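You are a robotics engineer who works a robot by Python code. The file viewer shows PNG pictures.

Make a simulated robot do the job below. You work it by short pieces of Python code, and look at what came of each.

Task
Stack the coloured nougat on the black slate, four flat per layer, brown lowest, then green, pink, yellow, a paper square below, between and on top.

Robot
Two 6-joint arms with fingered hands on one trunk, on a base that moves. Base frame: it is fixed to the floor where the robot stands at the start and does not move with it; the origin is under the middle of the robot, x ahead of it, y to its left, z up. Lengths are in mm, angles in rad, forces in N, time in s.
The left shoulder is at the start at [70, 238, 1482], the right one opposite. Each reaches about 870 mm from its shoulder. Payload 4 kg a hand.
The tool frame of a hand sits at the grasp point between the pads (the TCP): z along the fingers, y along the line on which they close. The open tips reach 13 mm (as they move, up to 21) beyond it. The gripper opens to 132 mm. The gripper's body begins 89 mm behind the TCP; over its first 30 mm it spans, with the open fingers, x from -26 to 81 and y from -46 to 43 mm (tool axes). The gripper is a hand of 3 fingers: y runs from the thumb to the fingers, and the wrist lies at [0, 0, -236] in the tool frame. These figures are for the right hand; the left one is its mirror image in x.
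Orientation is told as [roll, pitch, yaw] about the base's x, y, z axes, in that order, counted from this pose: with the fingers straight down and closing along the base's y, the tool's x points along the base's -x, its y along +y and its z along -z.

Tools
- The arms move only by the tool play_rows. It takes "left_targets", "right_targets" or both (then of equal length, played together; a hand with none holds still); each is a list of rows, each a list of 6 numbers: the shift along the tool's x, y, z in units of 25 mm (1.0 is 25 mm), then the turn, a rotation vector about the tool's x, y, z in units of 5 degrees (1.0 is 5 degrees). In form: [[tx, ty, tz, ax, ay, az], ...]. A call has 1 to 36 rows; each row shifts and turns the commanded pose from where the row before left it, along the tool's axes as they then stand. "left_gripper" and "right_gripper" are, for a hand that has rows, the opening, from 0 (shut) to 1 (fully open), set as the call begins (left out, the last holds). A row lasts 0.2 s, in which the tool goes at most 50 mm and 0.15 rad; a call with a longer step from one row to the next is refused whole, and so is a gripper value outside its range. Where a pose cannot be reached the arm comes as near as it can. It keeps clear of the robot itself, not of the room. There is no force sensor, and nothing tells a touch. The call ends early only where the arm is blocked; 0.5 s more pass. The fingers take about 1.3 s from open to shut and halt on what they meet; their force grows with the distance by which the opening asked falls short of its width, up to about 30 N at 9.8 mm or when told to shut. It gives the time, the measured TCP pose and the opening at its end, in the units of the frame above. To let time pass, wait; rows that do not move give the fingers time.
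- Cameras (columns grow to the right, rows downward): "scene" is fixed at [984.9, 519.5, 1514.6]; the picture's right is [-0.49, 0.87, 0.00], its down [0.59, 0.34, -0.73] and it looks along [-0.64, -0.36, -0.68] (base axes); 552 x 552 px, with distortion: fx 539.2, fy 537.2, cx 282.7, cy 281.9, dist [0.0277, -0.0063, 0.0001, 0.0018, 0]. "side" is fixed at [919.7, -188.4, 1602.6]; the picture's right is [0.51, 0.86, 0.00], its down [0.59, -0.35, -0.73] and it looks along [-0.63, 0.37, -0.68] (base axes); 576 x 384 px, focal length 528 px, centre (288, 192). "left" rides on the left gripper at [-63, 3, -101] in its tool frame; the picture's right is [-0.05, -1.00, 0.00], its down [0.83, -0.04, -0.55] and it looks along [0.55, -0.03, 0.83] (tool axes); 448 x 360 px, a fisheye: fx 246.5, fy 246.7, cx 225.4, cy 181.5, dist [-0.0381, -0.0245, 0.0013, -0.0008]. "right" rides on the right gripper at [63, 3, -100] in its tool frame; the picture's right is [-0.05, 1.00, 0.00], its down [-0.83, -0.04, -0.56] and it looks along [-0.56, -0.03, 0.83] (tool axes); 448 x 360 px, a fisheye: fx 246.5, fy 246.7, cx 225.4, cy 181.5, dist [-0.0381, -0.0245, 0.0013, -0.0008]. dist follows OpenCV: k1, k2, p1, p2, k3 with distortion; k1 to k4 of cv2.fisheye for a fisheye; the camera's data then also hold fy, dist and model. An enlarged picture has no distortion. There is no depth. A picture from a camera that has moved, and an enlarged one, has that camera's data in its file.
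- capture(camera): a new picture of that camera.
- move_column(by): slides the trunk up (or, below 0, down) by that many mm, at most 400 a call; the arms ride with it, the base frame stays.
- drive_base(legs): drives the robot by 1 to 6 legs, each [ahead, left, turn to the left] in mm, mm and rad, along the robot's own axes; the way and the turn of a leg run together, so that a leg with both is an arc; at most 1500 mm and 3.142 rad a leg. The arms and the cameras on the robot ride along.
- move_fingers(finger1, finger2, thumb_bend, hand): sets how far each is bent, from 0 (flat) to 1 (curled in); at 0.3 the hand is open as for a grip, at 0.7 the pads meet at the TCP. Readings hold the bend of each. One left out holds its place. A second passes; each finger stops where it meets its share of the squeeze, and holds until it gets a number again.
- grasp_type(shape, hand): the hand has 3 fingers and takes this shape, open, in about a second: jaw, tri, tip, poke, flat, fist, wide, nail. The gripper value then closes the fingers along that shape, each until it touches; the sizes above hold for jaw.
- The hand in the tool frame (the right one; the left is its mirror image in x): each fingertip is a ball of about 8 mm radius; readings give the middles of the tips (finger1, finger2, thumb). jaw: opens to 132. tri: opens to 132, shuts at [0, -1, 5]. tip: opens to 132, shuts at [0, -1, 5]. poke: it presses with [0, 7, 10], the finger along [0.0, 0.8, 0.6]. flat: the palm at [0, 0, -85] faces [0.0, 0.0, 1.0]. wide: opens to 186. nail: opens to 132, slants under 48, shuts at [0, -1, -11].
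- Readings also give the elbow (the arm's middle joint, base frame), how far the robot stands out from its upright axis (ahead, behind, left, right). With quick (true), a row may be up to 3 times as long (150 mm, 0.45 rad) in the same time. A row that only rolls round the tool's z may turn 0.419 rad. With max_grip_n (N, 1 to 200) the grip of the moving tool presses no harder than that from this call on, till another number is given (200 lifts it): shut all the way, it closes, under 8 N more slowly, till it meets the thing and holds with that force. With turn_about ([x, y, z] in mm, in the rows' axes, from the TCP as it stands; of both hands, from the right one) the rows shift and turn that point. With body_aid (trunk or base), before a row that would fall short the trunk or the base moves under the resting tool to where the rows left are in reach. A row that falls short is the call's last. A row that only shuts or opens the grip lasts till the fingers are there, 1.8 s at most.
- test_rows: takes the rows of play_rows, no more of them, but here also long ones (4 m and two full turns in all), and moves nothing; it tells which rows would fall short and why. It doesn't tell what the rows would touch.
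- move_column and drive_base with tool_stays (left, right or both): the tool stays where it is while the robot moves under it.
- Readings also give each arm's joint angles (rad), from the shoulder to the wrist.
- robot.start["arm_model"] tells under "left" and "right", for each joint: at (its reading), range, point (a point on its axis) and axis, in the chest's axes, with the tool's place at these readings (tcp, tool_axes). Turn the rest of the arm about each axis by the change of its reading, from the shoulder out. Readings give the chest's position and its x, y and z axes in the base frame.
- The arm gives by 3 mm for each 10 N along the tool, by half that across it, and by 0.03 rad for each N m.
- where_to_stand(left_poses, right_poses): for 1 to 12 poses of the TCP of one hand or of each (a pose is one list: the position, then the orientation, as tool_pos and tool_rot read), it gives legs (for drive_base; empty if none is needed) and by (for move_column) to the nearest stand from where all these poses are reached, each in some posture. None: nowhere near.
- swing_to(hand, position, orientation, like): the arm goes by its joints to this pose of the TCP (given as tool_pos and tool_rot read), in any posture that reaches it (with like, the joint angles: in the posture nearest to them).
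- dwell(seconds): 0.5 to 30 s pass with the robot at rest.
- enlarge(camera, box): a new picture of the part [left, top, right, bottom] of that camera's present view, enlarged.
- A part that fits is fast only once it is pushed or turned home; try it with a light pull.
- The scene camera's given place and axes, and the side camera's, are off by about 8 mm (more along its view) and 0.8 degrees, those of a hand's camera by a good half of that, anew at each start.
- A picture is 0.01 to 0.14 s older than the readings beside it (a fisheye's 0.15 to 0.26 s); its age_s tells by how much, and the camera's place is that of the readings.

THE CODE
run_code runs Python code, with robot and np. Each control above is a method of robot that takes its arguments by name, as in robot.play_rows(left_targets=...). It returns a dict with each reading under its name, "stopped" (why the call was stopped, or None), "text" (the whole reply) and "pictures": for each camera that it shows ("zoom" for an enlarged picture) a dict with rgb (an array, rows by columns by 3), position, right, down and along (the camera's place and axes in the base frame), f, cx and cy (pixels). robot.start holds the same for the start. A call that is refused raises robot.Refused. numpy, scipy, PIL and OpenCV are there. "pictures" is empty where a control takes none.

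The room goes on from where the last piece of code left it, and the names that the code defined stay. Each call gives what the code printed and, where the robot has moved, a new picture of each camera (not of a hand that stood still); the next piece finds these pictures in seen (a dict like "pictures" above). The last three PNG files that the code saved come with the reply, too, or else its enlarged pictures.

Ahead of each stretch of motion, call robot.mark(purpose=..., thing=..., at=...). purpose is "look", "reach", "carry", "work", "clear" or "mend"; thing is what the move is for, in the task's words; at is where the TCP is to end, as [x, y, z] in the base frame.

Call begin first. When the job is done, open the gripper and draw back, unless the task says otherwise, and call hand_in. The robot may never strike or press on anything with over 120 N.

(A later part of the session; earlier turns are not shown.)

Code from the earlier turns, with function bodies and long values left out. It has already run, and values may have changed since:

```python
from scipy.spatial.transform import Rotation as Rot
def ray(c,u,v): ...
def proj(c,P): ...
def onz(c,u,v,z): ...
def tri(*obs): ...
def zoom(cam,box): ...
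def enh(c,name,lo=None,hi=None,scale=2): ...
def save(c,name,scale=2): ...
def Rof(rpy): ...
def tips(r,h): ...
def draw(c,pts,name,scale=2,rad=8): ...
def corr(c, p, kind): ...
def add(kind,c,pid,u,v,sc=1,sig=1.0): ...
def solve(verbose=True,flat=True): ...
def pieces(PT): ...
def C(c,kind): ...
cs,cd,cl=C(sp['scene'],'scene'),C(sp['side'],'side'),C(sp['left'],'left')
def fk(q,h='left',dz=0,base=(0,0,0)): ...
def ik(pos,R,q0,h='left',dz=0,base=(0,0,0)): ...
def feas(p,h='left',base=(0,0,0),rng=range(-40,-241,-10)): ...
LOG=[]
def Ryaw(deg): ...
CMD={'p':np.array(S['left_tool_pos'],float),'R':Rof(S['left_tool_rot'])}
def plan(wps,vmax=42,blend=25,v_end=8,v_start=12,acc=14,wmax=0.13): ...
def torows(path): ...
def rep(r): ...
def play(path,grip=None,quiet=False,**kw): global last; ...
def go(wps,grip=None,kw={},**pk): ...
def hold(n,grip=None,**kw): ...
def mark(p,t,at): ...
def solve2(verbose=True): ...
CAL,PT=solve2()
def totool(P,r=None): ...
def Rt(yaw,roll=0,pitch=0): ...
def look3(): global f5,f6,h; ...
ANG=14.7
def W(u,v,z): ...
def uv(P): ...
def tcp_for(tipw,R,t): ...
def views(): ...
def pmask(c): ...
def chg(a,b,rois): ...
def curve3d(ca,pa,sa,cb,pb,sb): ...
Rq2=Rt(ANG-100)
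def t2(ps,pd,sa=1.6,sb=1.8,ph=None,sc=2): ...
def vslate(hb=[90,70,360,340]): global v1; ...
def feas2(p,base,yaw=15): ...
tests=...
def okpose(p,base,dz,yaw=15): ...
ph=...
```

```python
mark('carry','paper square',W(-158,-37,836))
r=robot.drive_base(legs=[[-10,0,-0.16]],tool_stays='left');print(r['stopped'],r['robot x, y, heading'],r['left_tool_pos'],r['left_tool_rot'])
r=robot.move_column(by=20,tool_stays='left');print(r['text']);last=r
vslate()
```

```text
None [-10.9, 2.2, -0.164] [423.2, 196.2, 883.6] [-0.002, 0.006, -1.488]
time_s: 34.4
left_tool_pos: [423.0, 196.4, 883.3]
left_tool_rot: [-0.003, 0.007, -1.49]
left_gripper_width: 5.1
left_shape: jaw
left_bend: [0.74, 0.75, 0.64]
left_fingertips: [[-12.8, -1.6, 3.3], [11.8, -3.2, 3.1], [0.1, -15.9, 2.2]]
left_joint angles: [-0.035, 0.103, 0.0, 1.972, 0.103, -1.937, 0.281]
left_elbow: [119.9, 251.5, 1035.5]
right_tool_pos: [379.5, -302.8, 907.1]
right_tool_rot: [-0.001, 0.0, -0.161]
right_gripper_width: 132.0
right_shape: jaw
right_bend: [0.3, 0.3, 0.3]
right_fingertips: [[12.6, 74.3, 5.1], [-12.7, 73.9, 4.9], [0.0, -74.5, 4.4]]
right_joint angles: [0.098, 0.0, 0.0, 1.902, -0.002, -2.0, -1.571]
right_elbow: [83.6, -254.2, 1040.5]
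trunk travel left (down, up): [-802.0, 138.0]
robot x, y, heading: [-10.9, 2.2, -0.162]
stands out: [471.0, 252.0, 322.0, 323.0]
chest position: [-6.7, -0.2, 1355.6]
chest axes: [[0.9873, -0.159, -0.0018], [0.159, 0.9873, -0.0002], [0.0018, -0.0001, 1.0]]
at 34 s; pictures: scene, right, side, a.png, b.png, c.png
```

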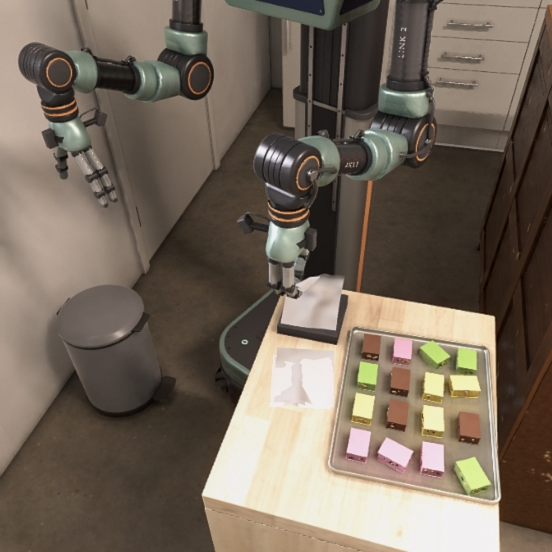

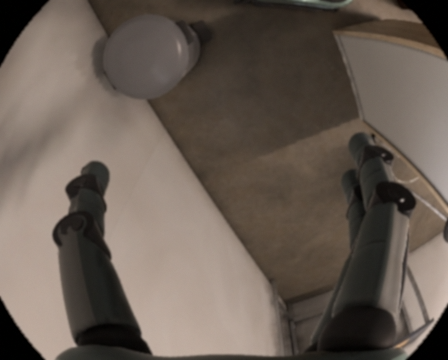

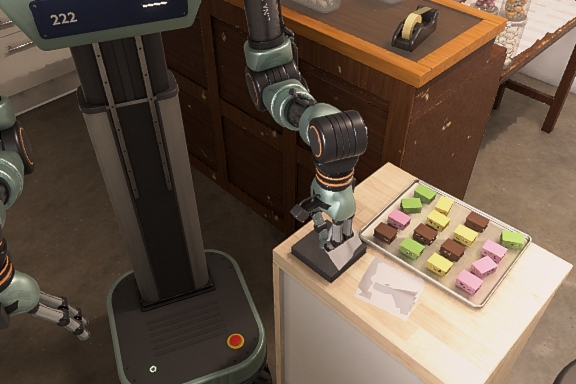

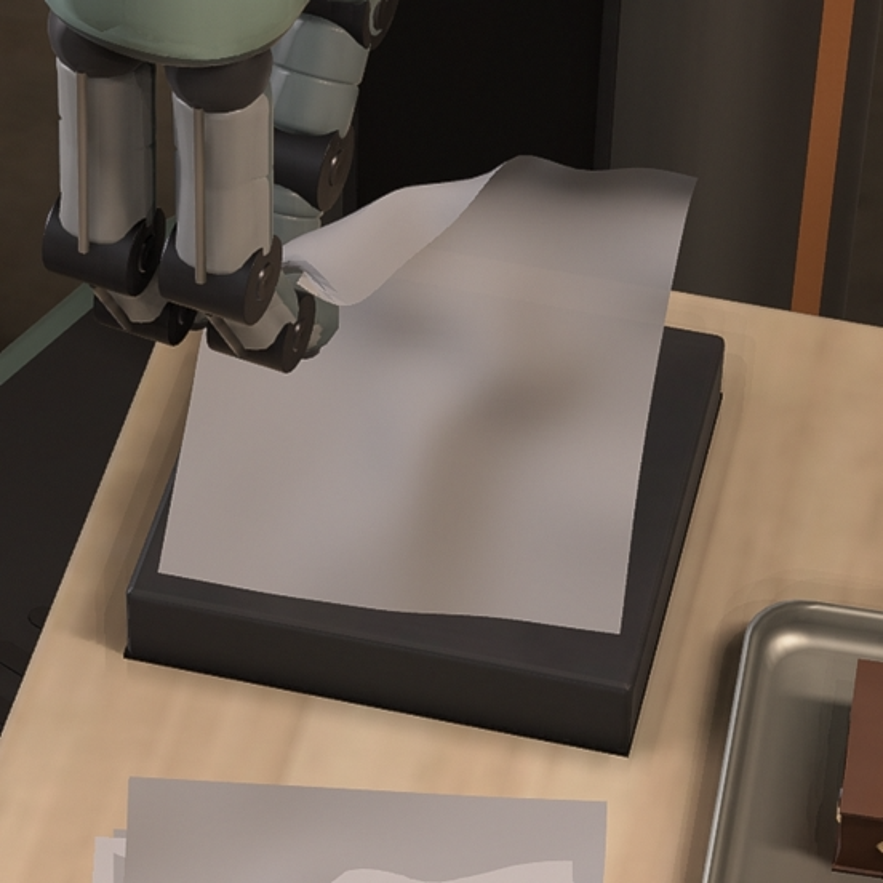

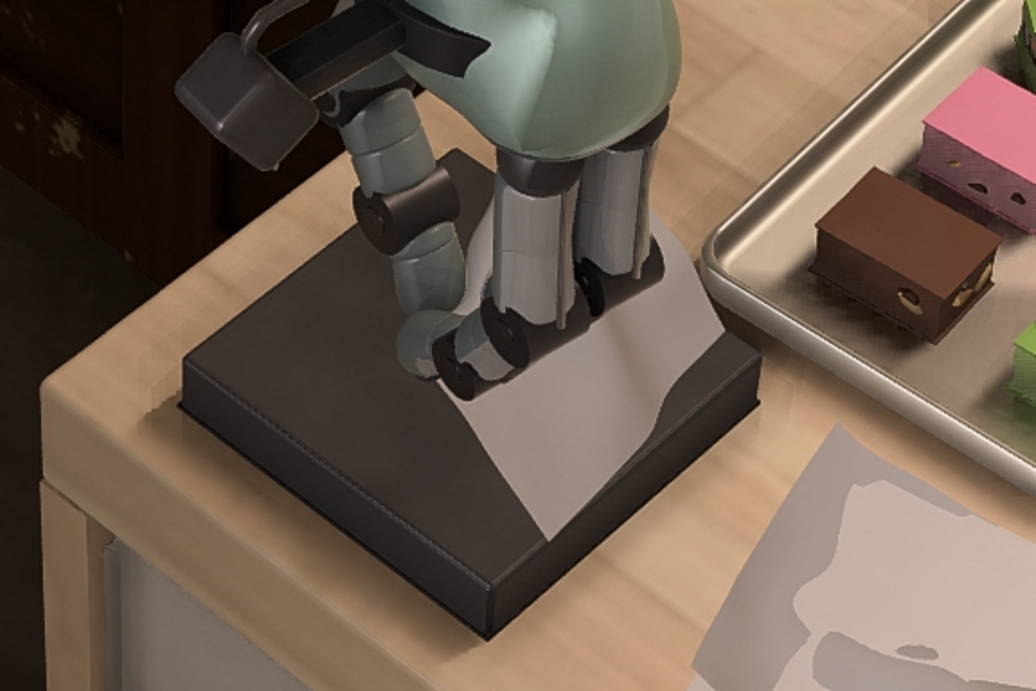

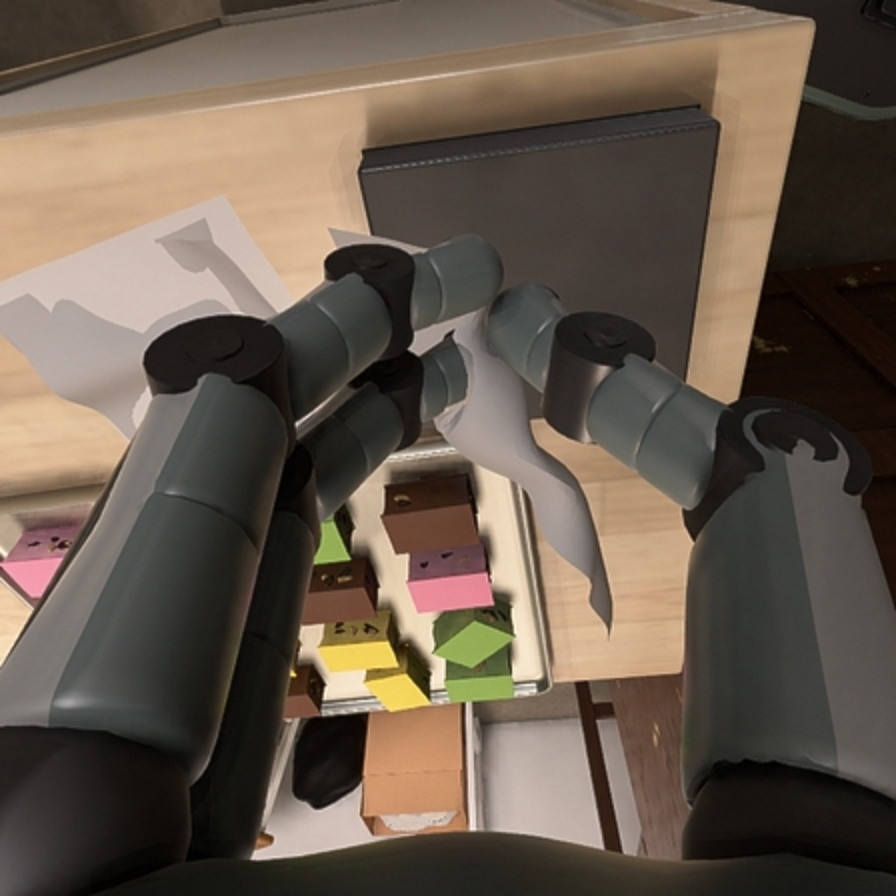

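```python
BASE=(-11,-1,-0.164);DZ=-126
ERR=[]
def play(path,grip=None,quiet=False,**kw):
    global last
    rows=torows(path)
    if grip is not None: kw['left_gripper']=float(np.clip(grip/132,0,1))
    r=robot.play_rows(left_targets=rows,**kw)
    CMD['p'],CMD['R']=path[-1][0].copy(),path[-1][1].copy();last=r;LOG.append(r)
    bad=r['stopped'] or 'out of reach' in r['text'] or 'blocked' in r['text']
    if not quiet or bad: rep(r)
    if bad:
        CMD['p']=np.array(r['left_tool_pos'],float);CMD['R']=Rof(r['left_tool_rot'])
        print(r['text']); raise RuntimeError('stopped')
    ERR.append(np.concatenate([np.array(r['left_tool_pos'])-CMD['p'],Rot.from_matrix(Rof(r['left_tool_rot'])@CMD['R'].T).as_rotvec()*1000]))
    return r
def test(path):
    t=robot.test_rows(left_targets=torows(path));return t['text']
CMD['p']=np.array([423.0,196.4,883.4]);CMD['R']=Rof([-0.002,0.005,-1.489])
path=plan([(W(-140,-37,882),Rq2),(W(-152,-37,860),Rq2),(W(-158,-37,836),Rq2)],vmax=12,v_start=6,v_end=4,blend=12)
print(test(path))
r=play(path);print(uv(tips(r,'left')))
vslate()
```

```text
every row is in reach
left fingertips at the last pose, as now bent (base frame): [[392.0, 172.0, 833.0], [388.0, 195.0, 833.0], [377.0, 182.0, 834.0]]
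t 36.0 stop None pos [392.8, 183.3, 836.7] err [-0.3 -0.8  0.7] roterr [-0.001, -0.002, 0.002] w 5.1 tips [[-12.8, -1.6, 3.3], [11.8, -3.2, 3.1], [0.1, -15.9, 2.2]] bend [0.74, 0.75, 0.64] chest 1355.6
[[-162.2  -50.1  833.4]
 [-159.6  -25.5  833.6]
 [-174.1  -34.9  834.5]]
at 36 s; pictures: scene, left, side, a.png, b.png, c.png
```

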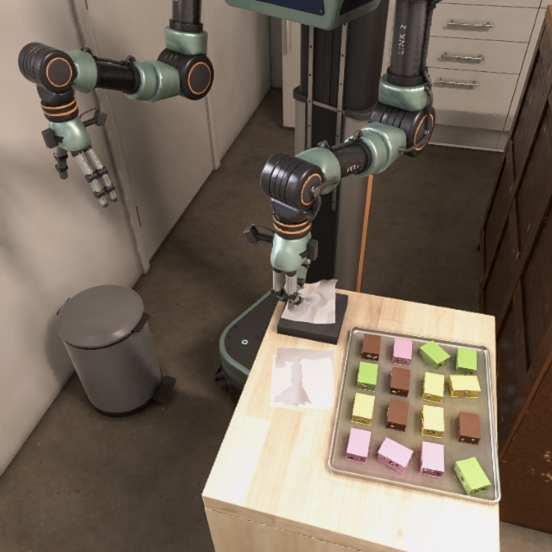

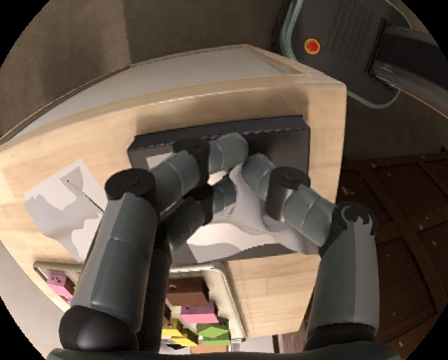

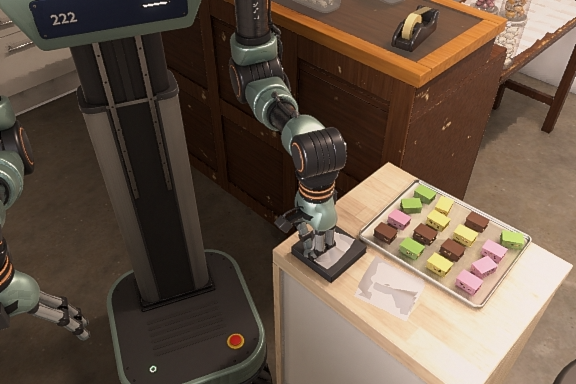

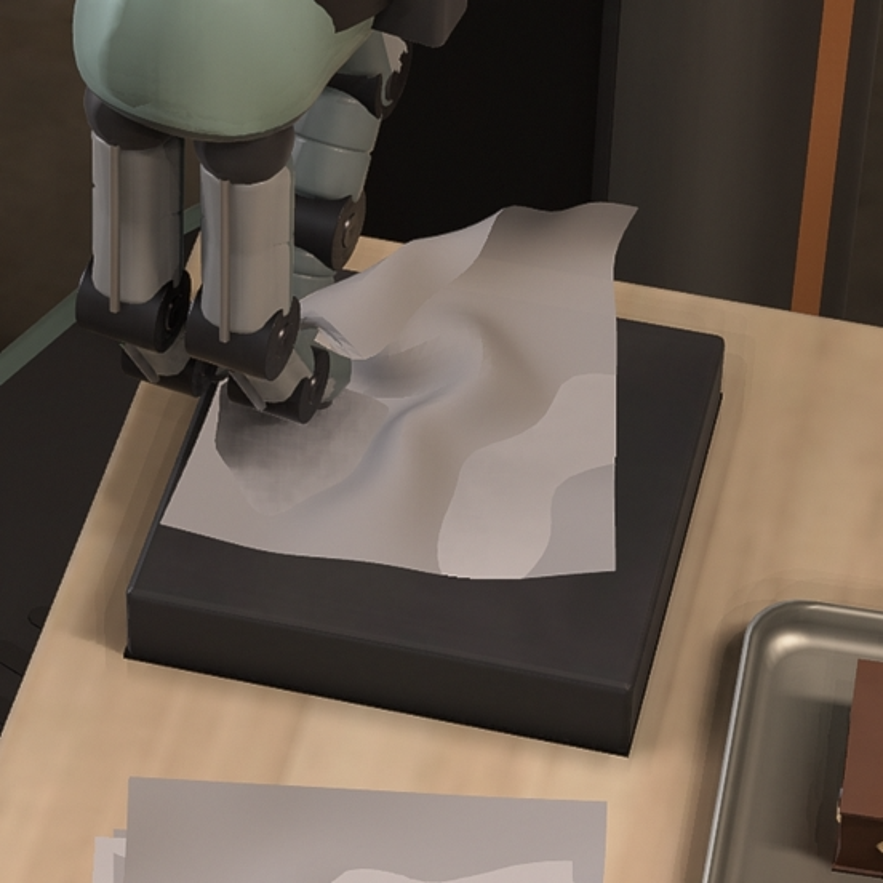

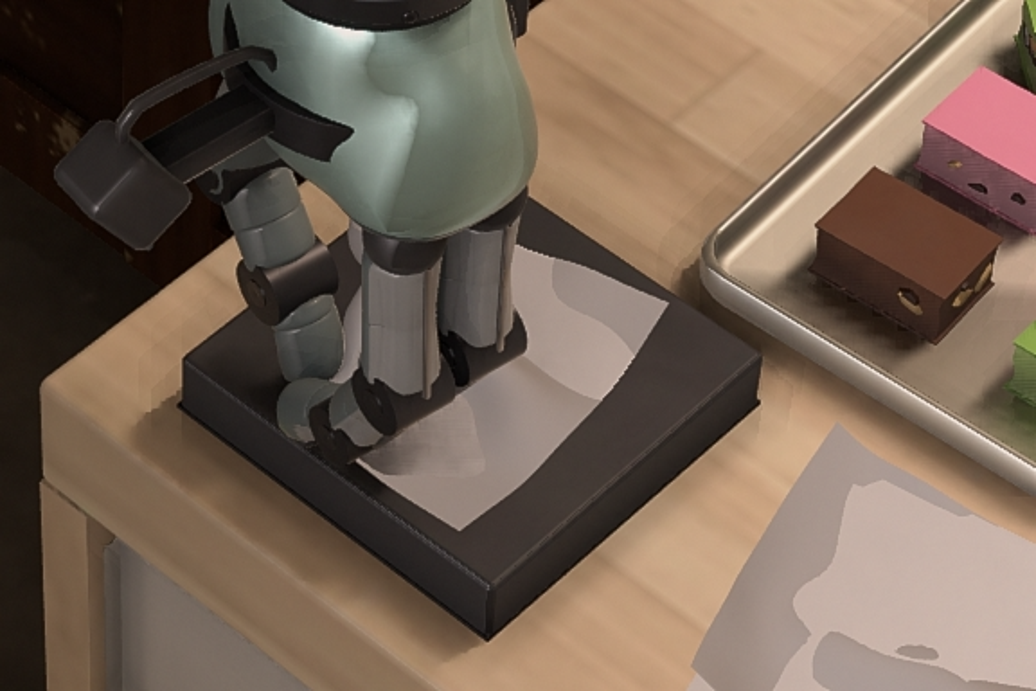

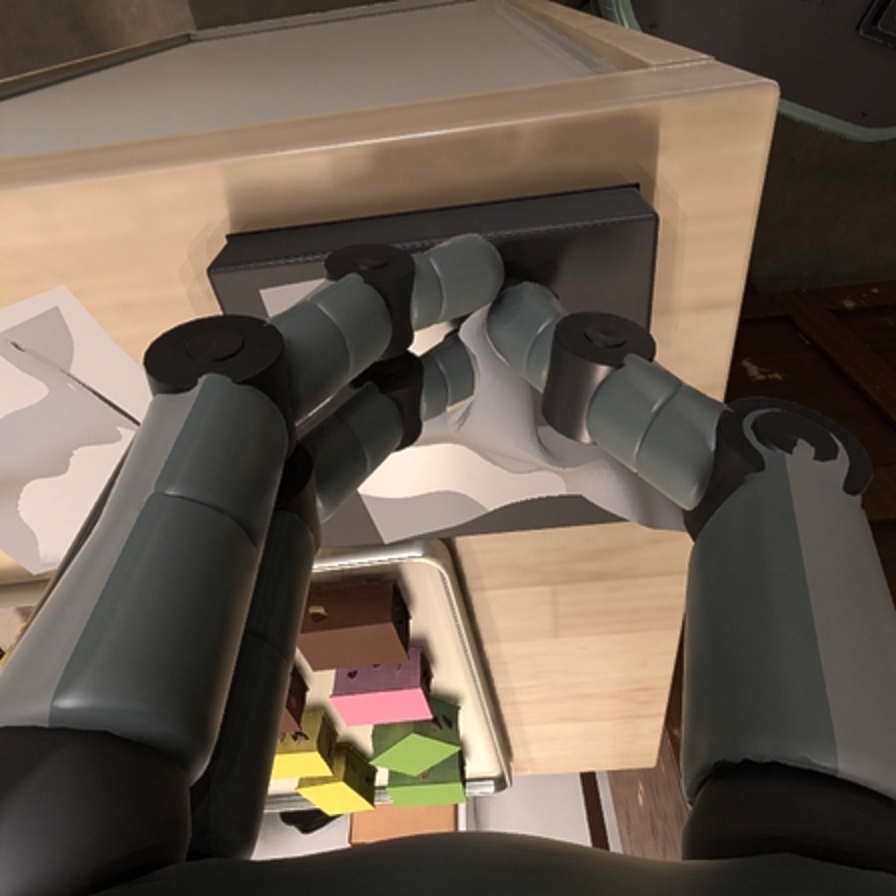

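```python
t2((160,523),(458,530));t2((616,570),(668,302))
print([uv(PT[('slate',k)]) for k in range(4)])
```

```text
[-116.9  -46.9  827.3] [np.float64(0.1), np.float64(0.1)]
[-127.9   45.5  826.9] [np.float64(0.1), np.float64(0.1)]
[array([-206.2,  -50.2,  820. ]), array([-206.5,   53.4,  819.8]), array([-103.3,   53.6,  820.4]), array([-102.9,  -49.7,  820.3])]
at 36 s; pictures: none, as the robot has not moved
```

```python
Rq3=Rt(ANG-107)
mark('carry','paper square',W(-145,-30,837))
r=go([(W(-151,-33,842),Rt(ANG-103.5)),(W(-145,-30,837),Rq3)],vmax=7,v_start=4,v_end=3,blend=4)
a=zoom('scene',[262,255,367,360]);save(a,'d.png',1.2)
mark('clear','paper square',W(-150,-30,837))
r=robot.move_fingers(hand='left',thumb_bend=0.5);rep(r);last=r
vslate()
```

```text
t 37.1 stop None pos [403.5, 195.1, 838.1] err [-0.4  0.9  1.1] roterr [0.001, 0.002, 0.003] w 5.1 tips [[-12.2, -2.8, 3.0], [11.8, -3.2, 3.1], [0.1, -15.9, 2.2]] bend [0.74, 0.75, 0.64] chest 1355.6
t 38.5 stop None pos [403.1, 195.2, 838.0] err [-0.8  1.   1. ] roterr [0.001, 0.002, 0.003] w 22.5 tips [[-11.9, -5.9, 0.9], [11.8, -7.5, 2.1], [-0.2, -41.6, 4.1]] bend [0.76, 0.76, 0.5] chest 1355.6
at 38 s; pictures: scene, left, side, a.png, b.png, c.png
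```

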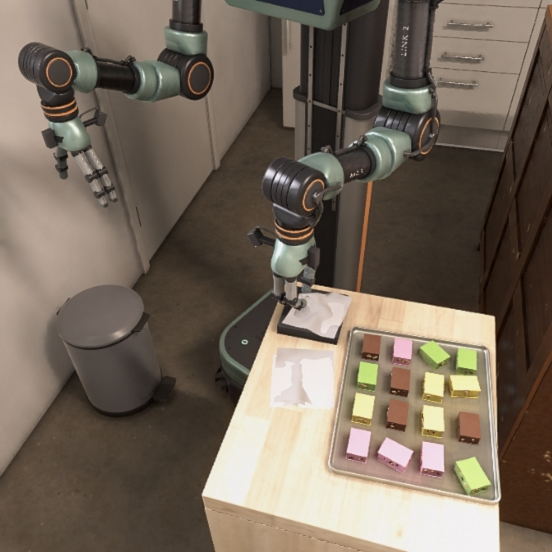

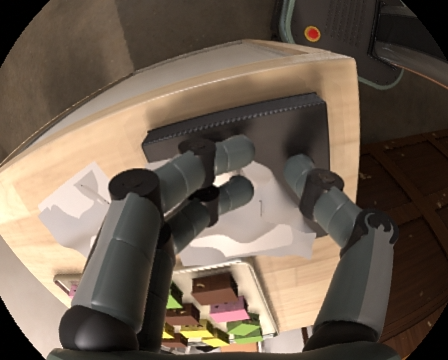

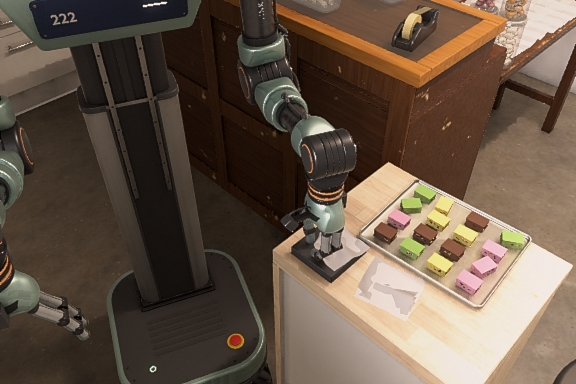

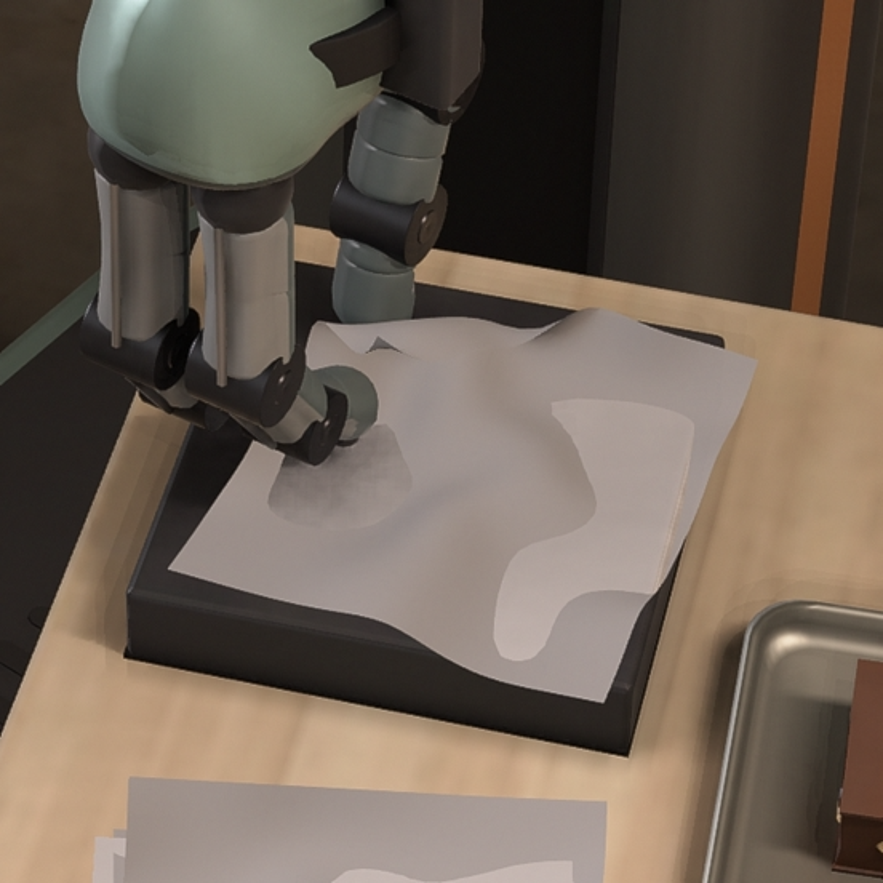

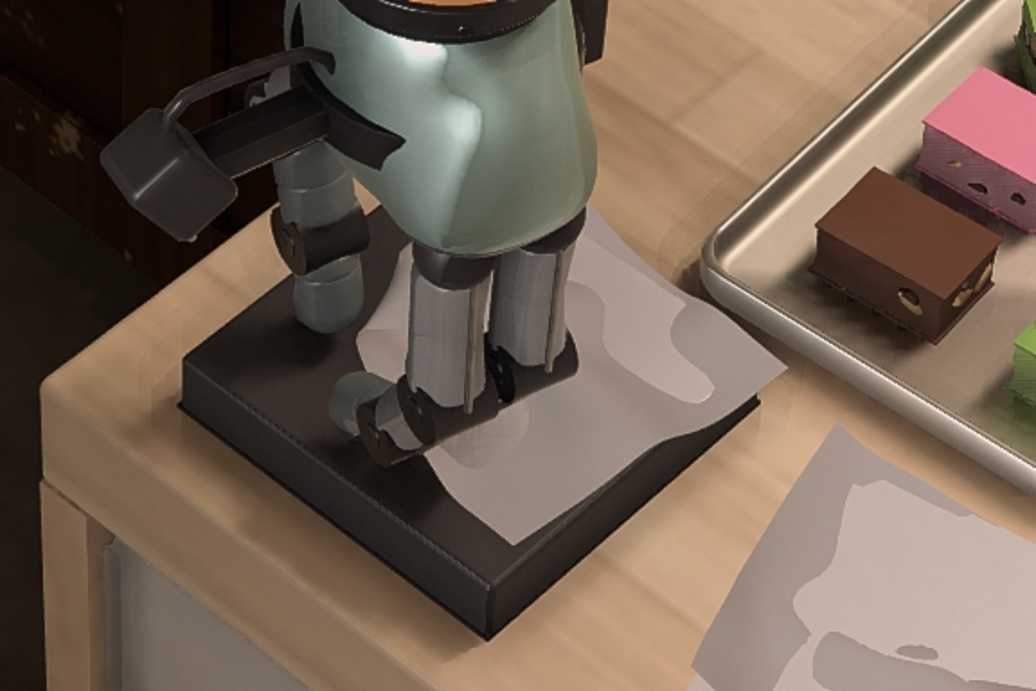

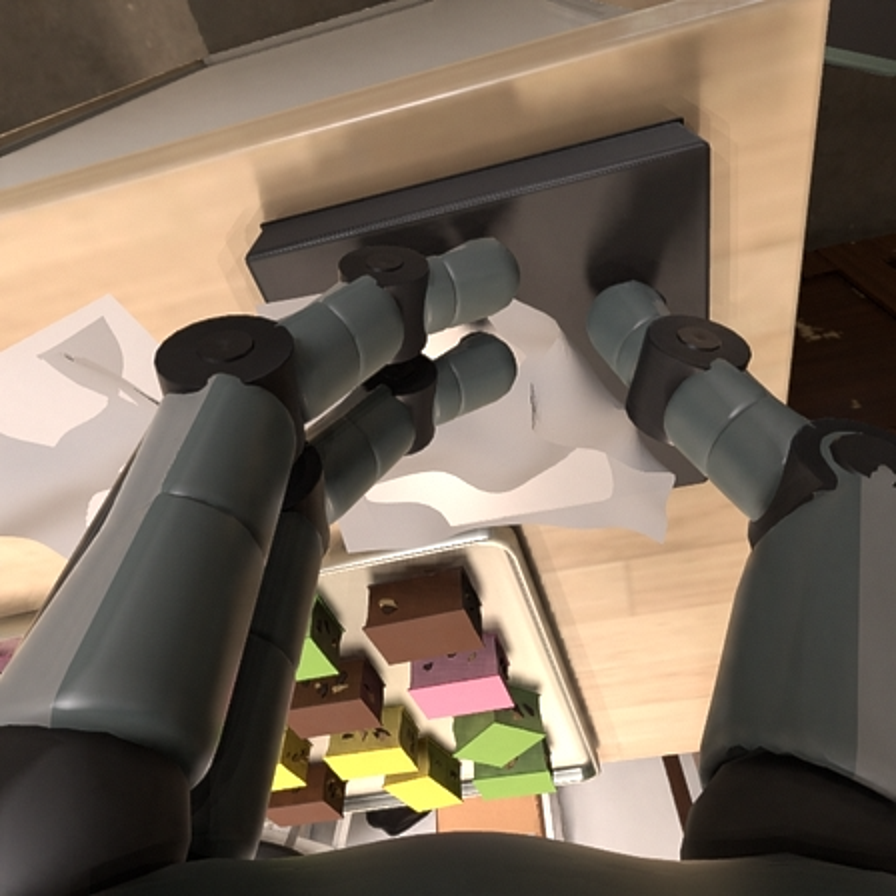

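```python
mark('clear','paper square',W(-150,-25,868))
r=go([(W(-147,-30,850),Rq3),(W(-150,-25,868),Rt(ANG-90))],grip=60,kw=dict(max_grip_n=200),vmax=15,v_start=6,v_end=5,blend=6) if False else go([(W(-147,-30,868),Rt(ANG-100))],vmax=15,v_start=6,v_end=5)
v1=zoom('scene',[275,275,355,345]),zoom('side',[285,215,375,282]),zoom('left',[170,120,330,260]);enh(v1[0],'a.png',40,215,1.8);enh(v1[1],'b.png',40,215,1.8);enh(v1[2],'c.png',70,230,2.2)
```

```text
t 39.7 stop None pos [400.1, 193.4, 866.3] err [-1.8 -0.3 -1.7] roterr [0.001, -0.003, -0.0] w 23.5 tips [[-11.9, -5.9, 0.9], [11.8, -7.5, 2.1], [0.0, -42.6, 3.9]] bend [0.76, 0.76, 0.5] chest 1355.6
at 40 s; pictures: scene, left, side, a.png, b.png, c.png
```

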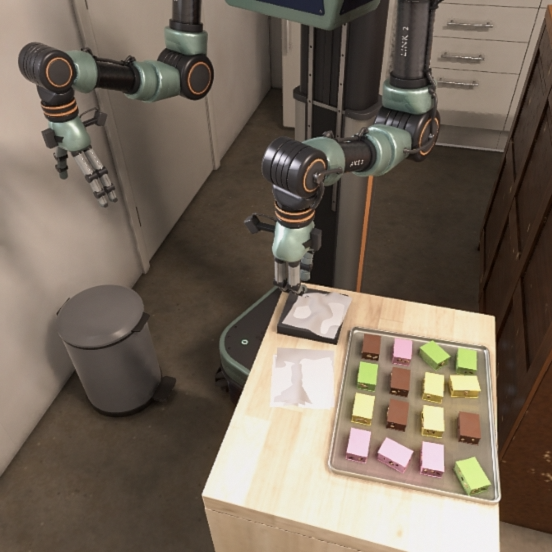

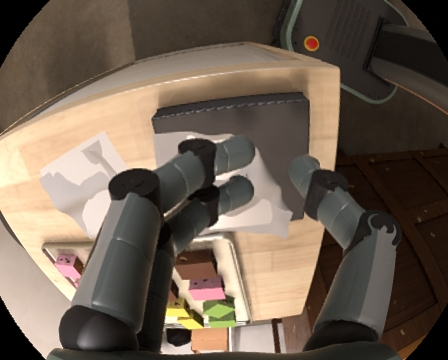

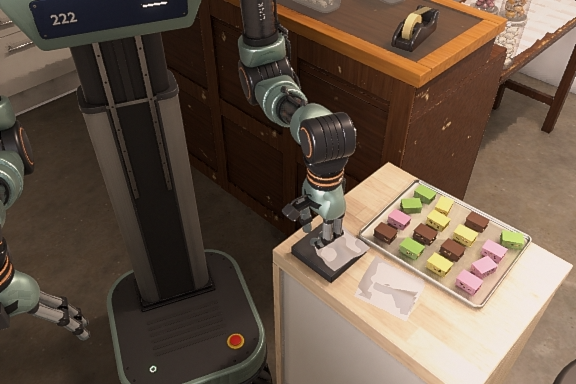

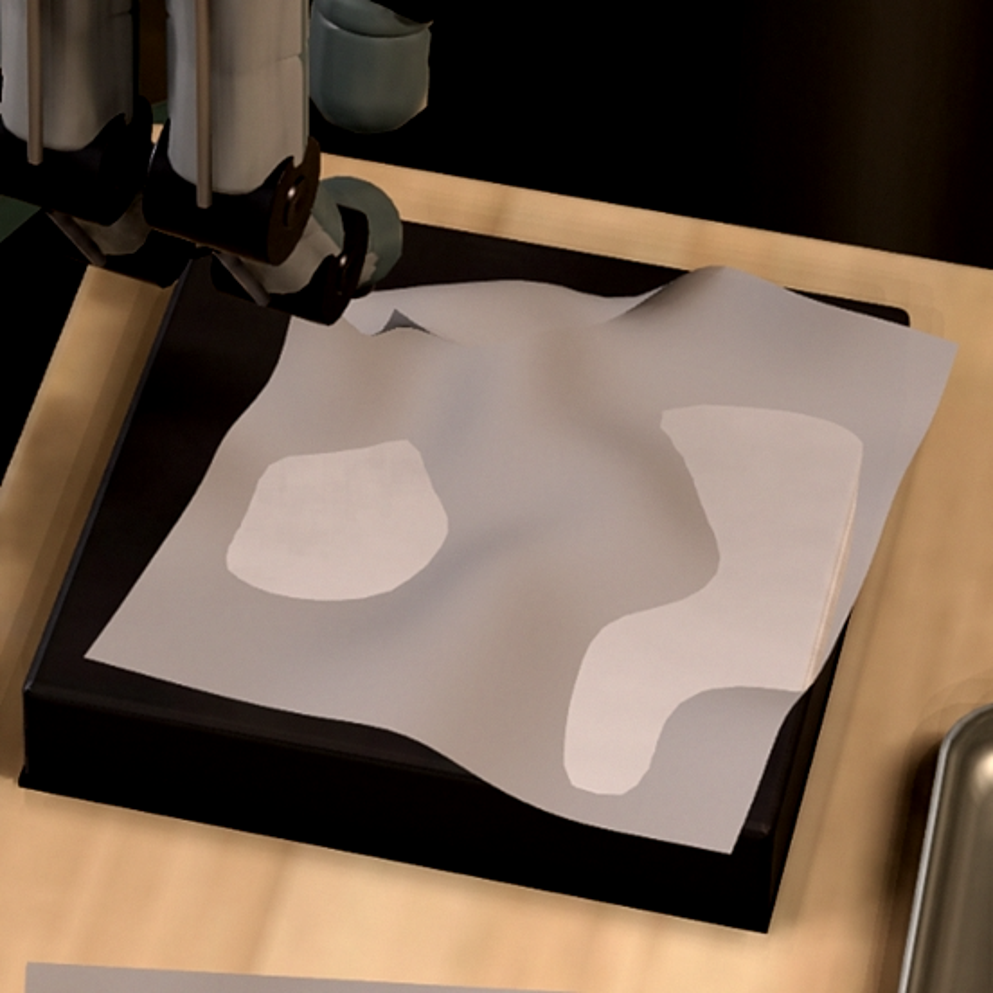

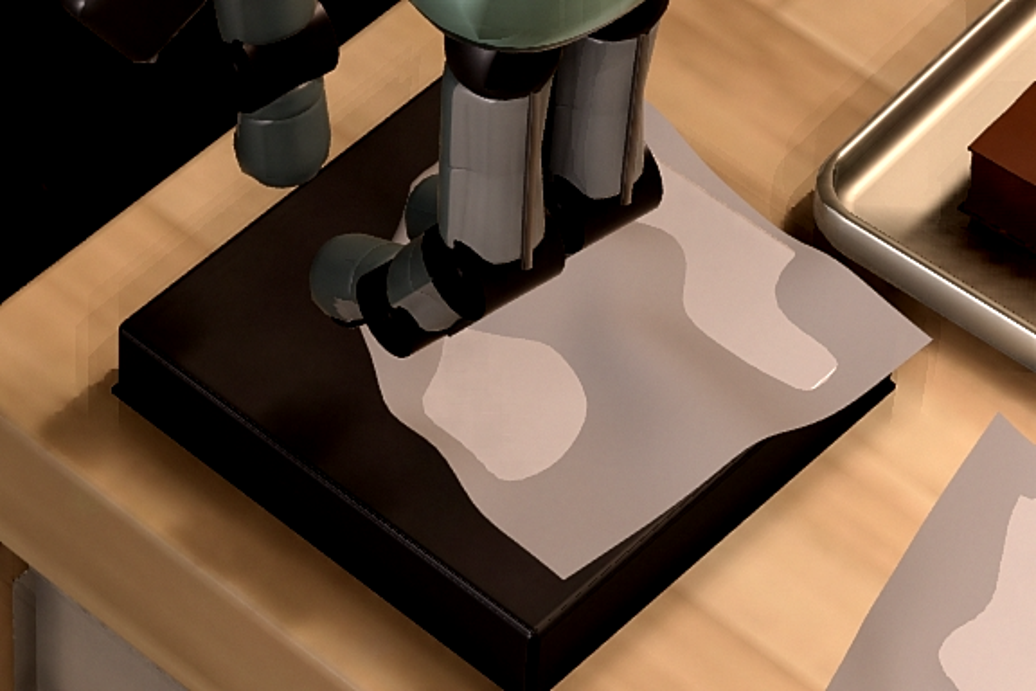

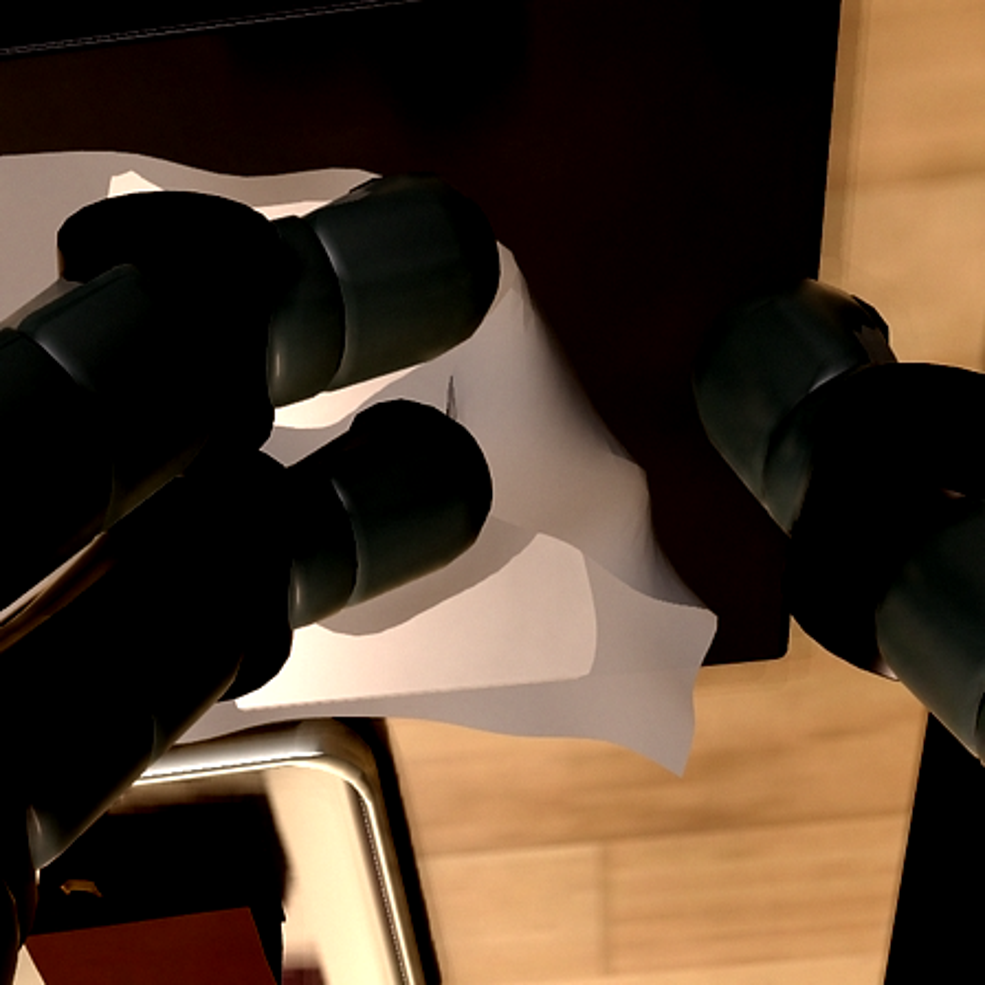

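```python
q1=zoom('side',[352,268,388,304]);enh(q1,'a.png',135,215,2)
q2=zoom('scene',[266,340,340,414]);enh(q2,'b.png',150,215,2.2)
q3=zoom('side',[392,280,432,322]);enh(q3,'c.png',135,215,2)
```

```text
at 40 s; pictures: a.png, b.png, c.png
```

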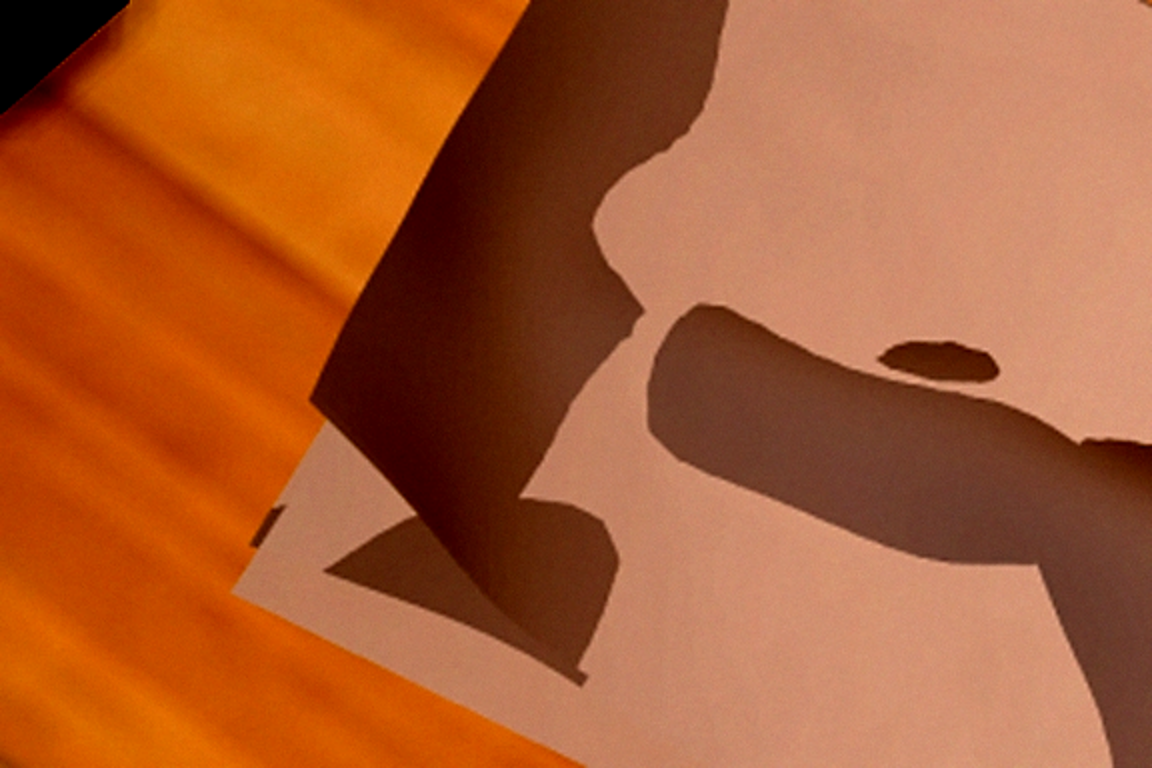

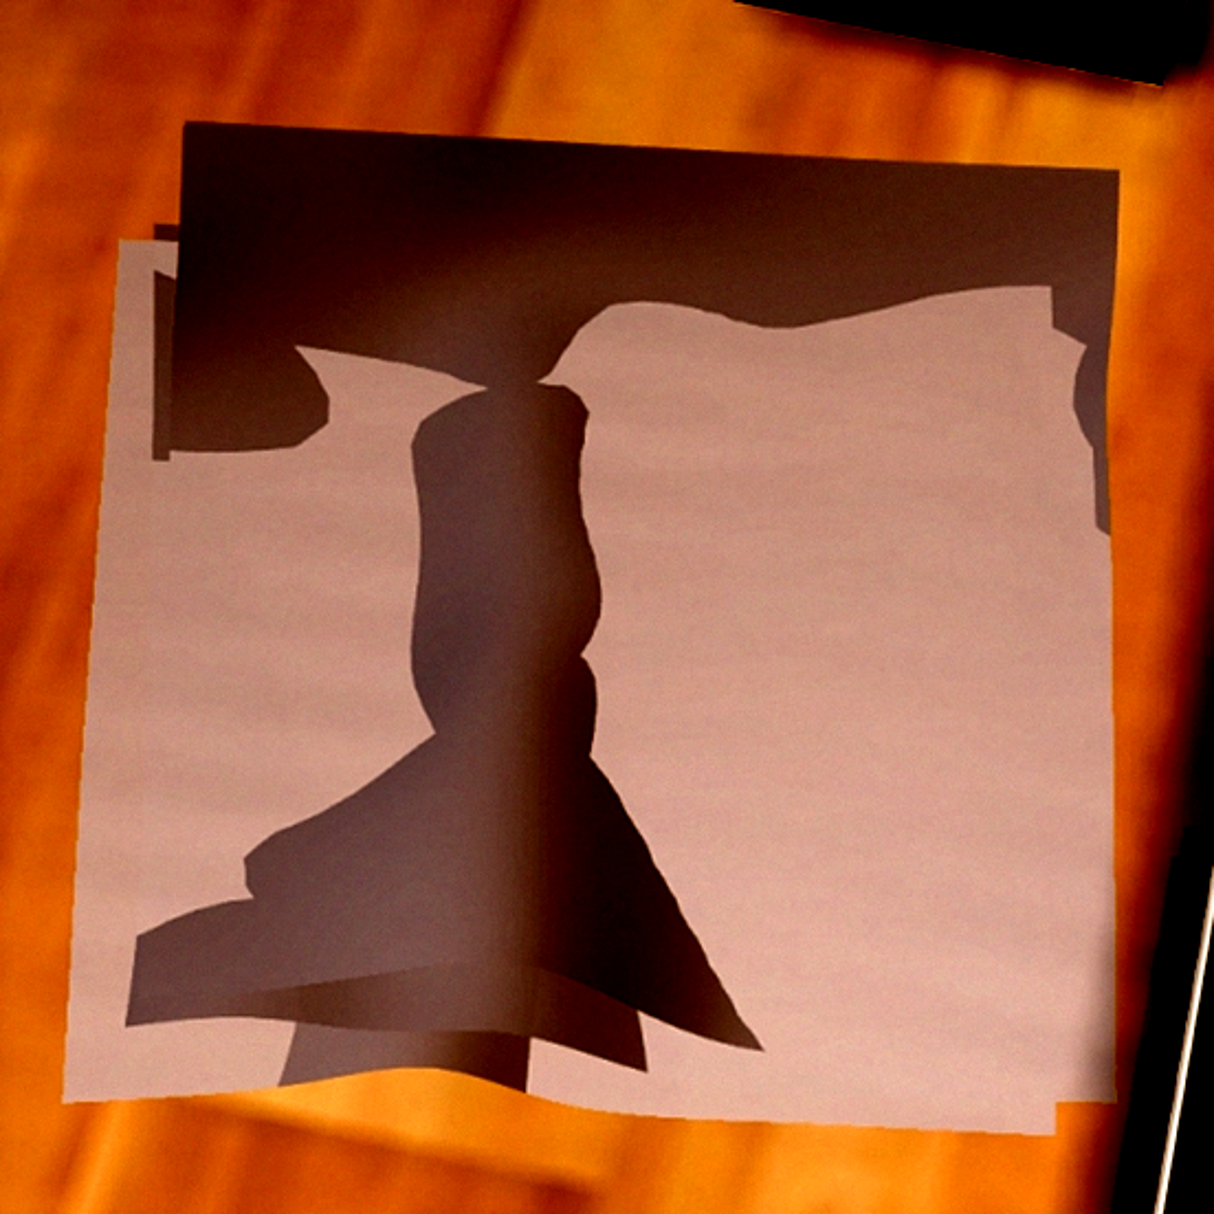

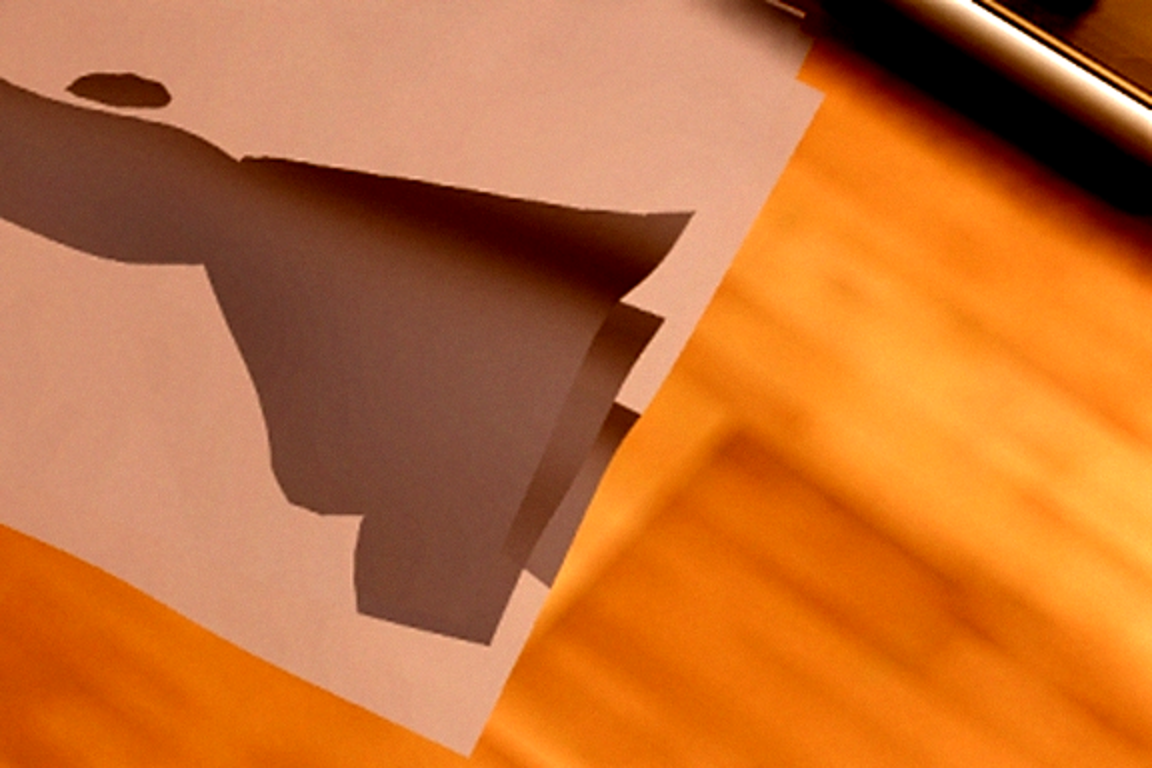

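```python
k=dict(sa=1.8,sb=1.8,sc=2.2)
t2((84,656),(563,580),**k);t2((731,853),(933,340),**k);t2((957,345),None,ph=(683,776),**k);t2((720,266),None,ph=(717,620),**k);t2((395,312),None,ph=(452,378),**k);t2((520,281),None,ph=(645,470),**k)
t2((295,318),None,ph=(505,245),**k);t2(None,(362,325),ph=(505,245),**k)
z1=zoom('scene',[292,282,332,312]);enh(z1,'a.png',110,200,2)
z2=zoom('left',[235,140,300,225]);enh(z2,'b.png',110,210,2.2)
```

```text
[-104.   -41.8  828.1] [np.float64(0.1), np.float64(0.1)]
[-92.8  50.1 826.5] [np.float64(0.1), np.float64(0.1)]
[-188.1   62.7  832.6] [np.float64(0.3), np.float64(0.3)]
[-190.3   28.2  838. ] [np.float64(0.0), np.float64(0.0)]
[-160.9  -13.9  844.7] [np.float64(2.1), np.float64(2.1)]
[-180.3    2.   839. ] [np.float64(0.9), np.float64(0.9)]
[-166.3  -27.4  837.3] [np.float64(0.6), np.float64(0.6)]
[-167.2  -25.2  832.4] [np.float64(0.7), np.float64(0.7)]
at 40 s; pictures: a.png, b.png
```

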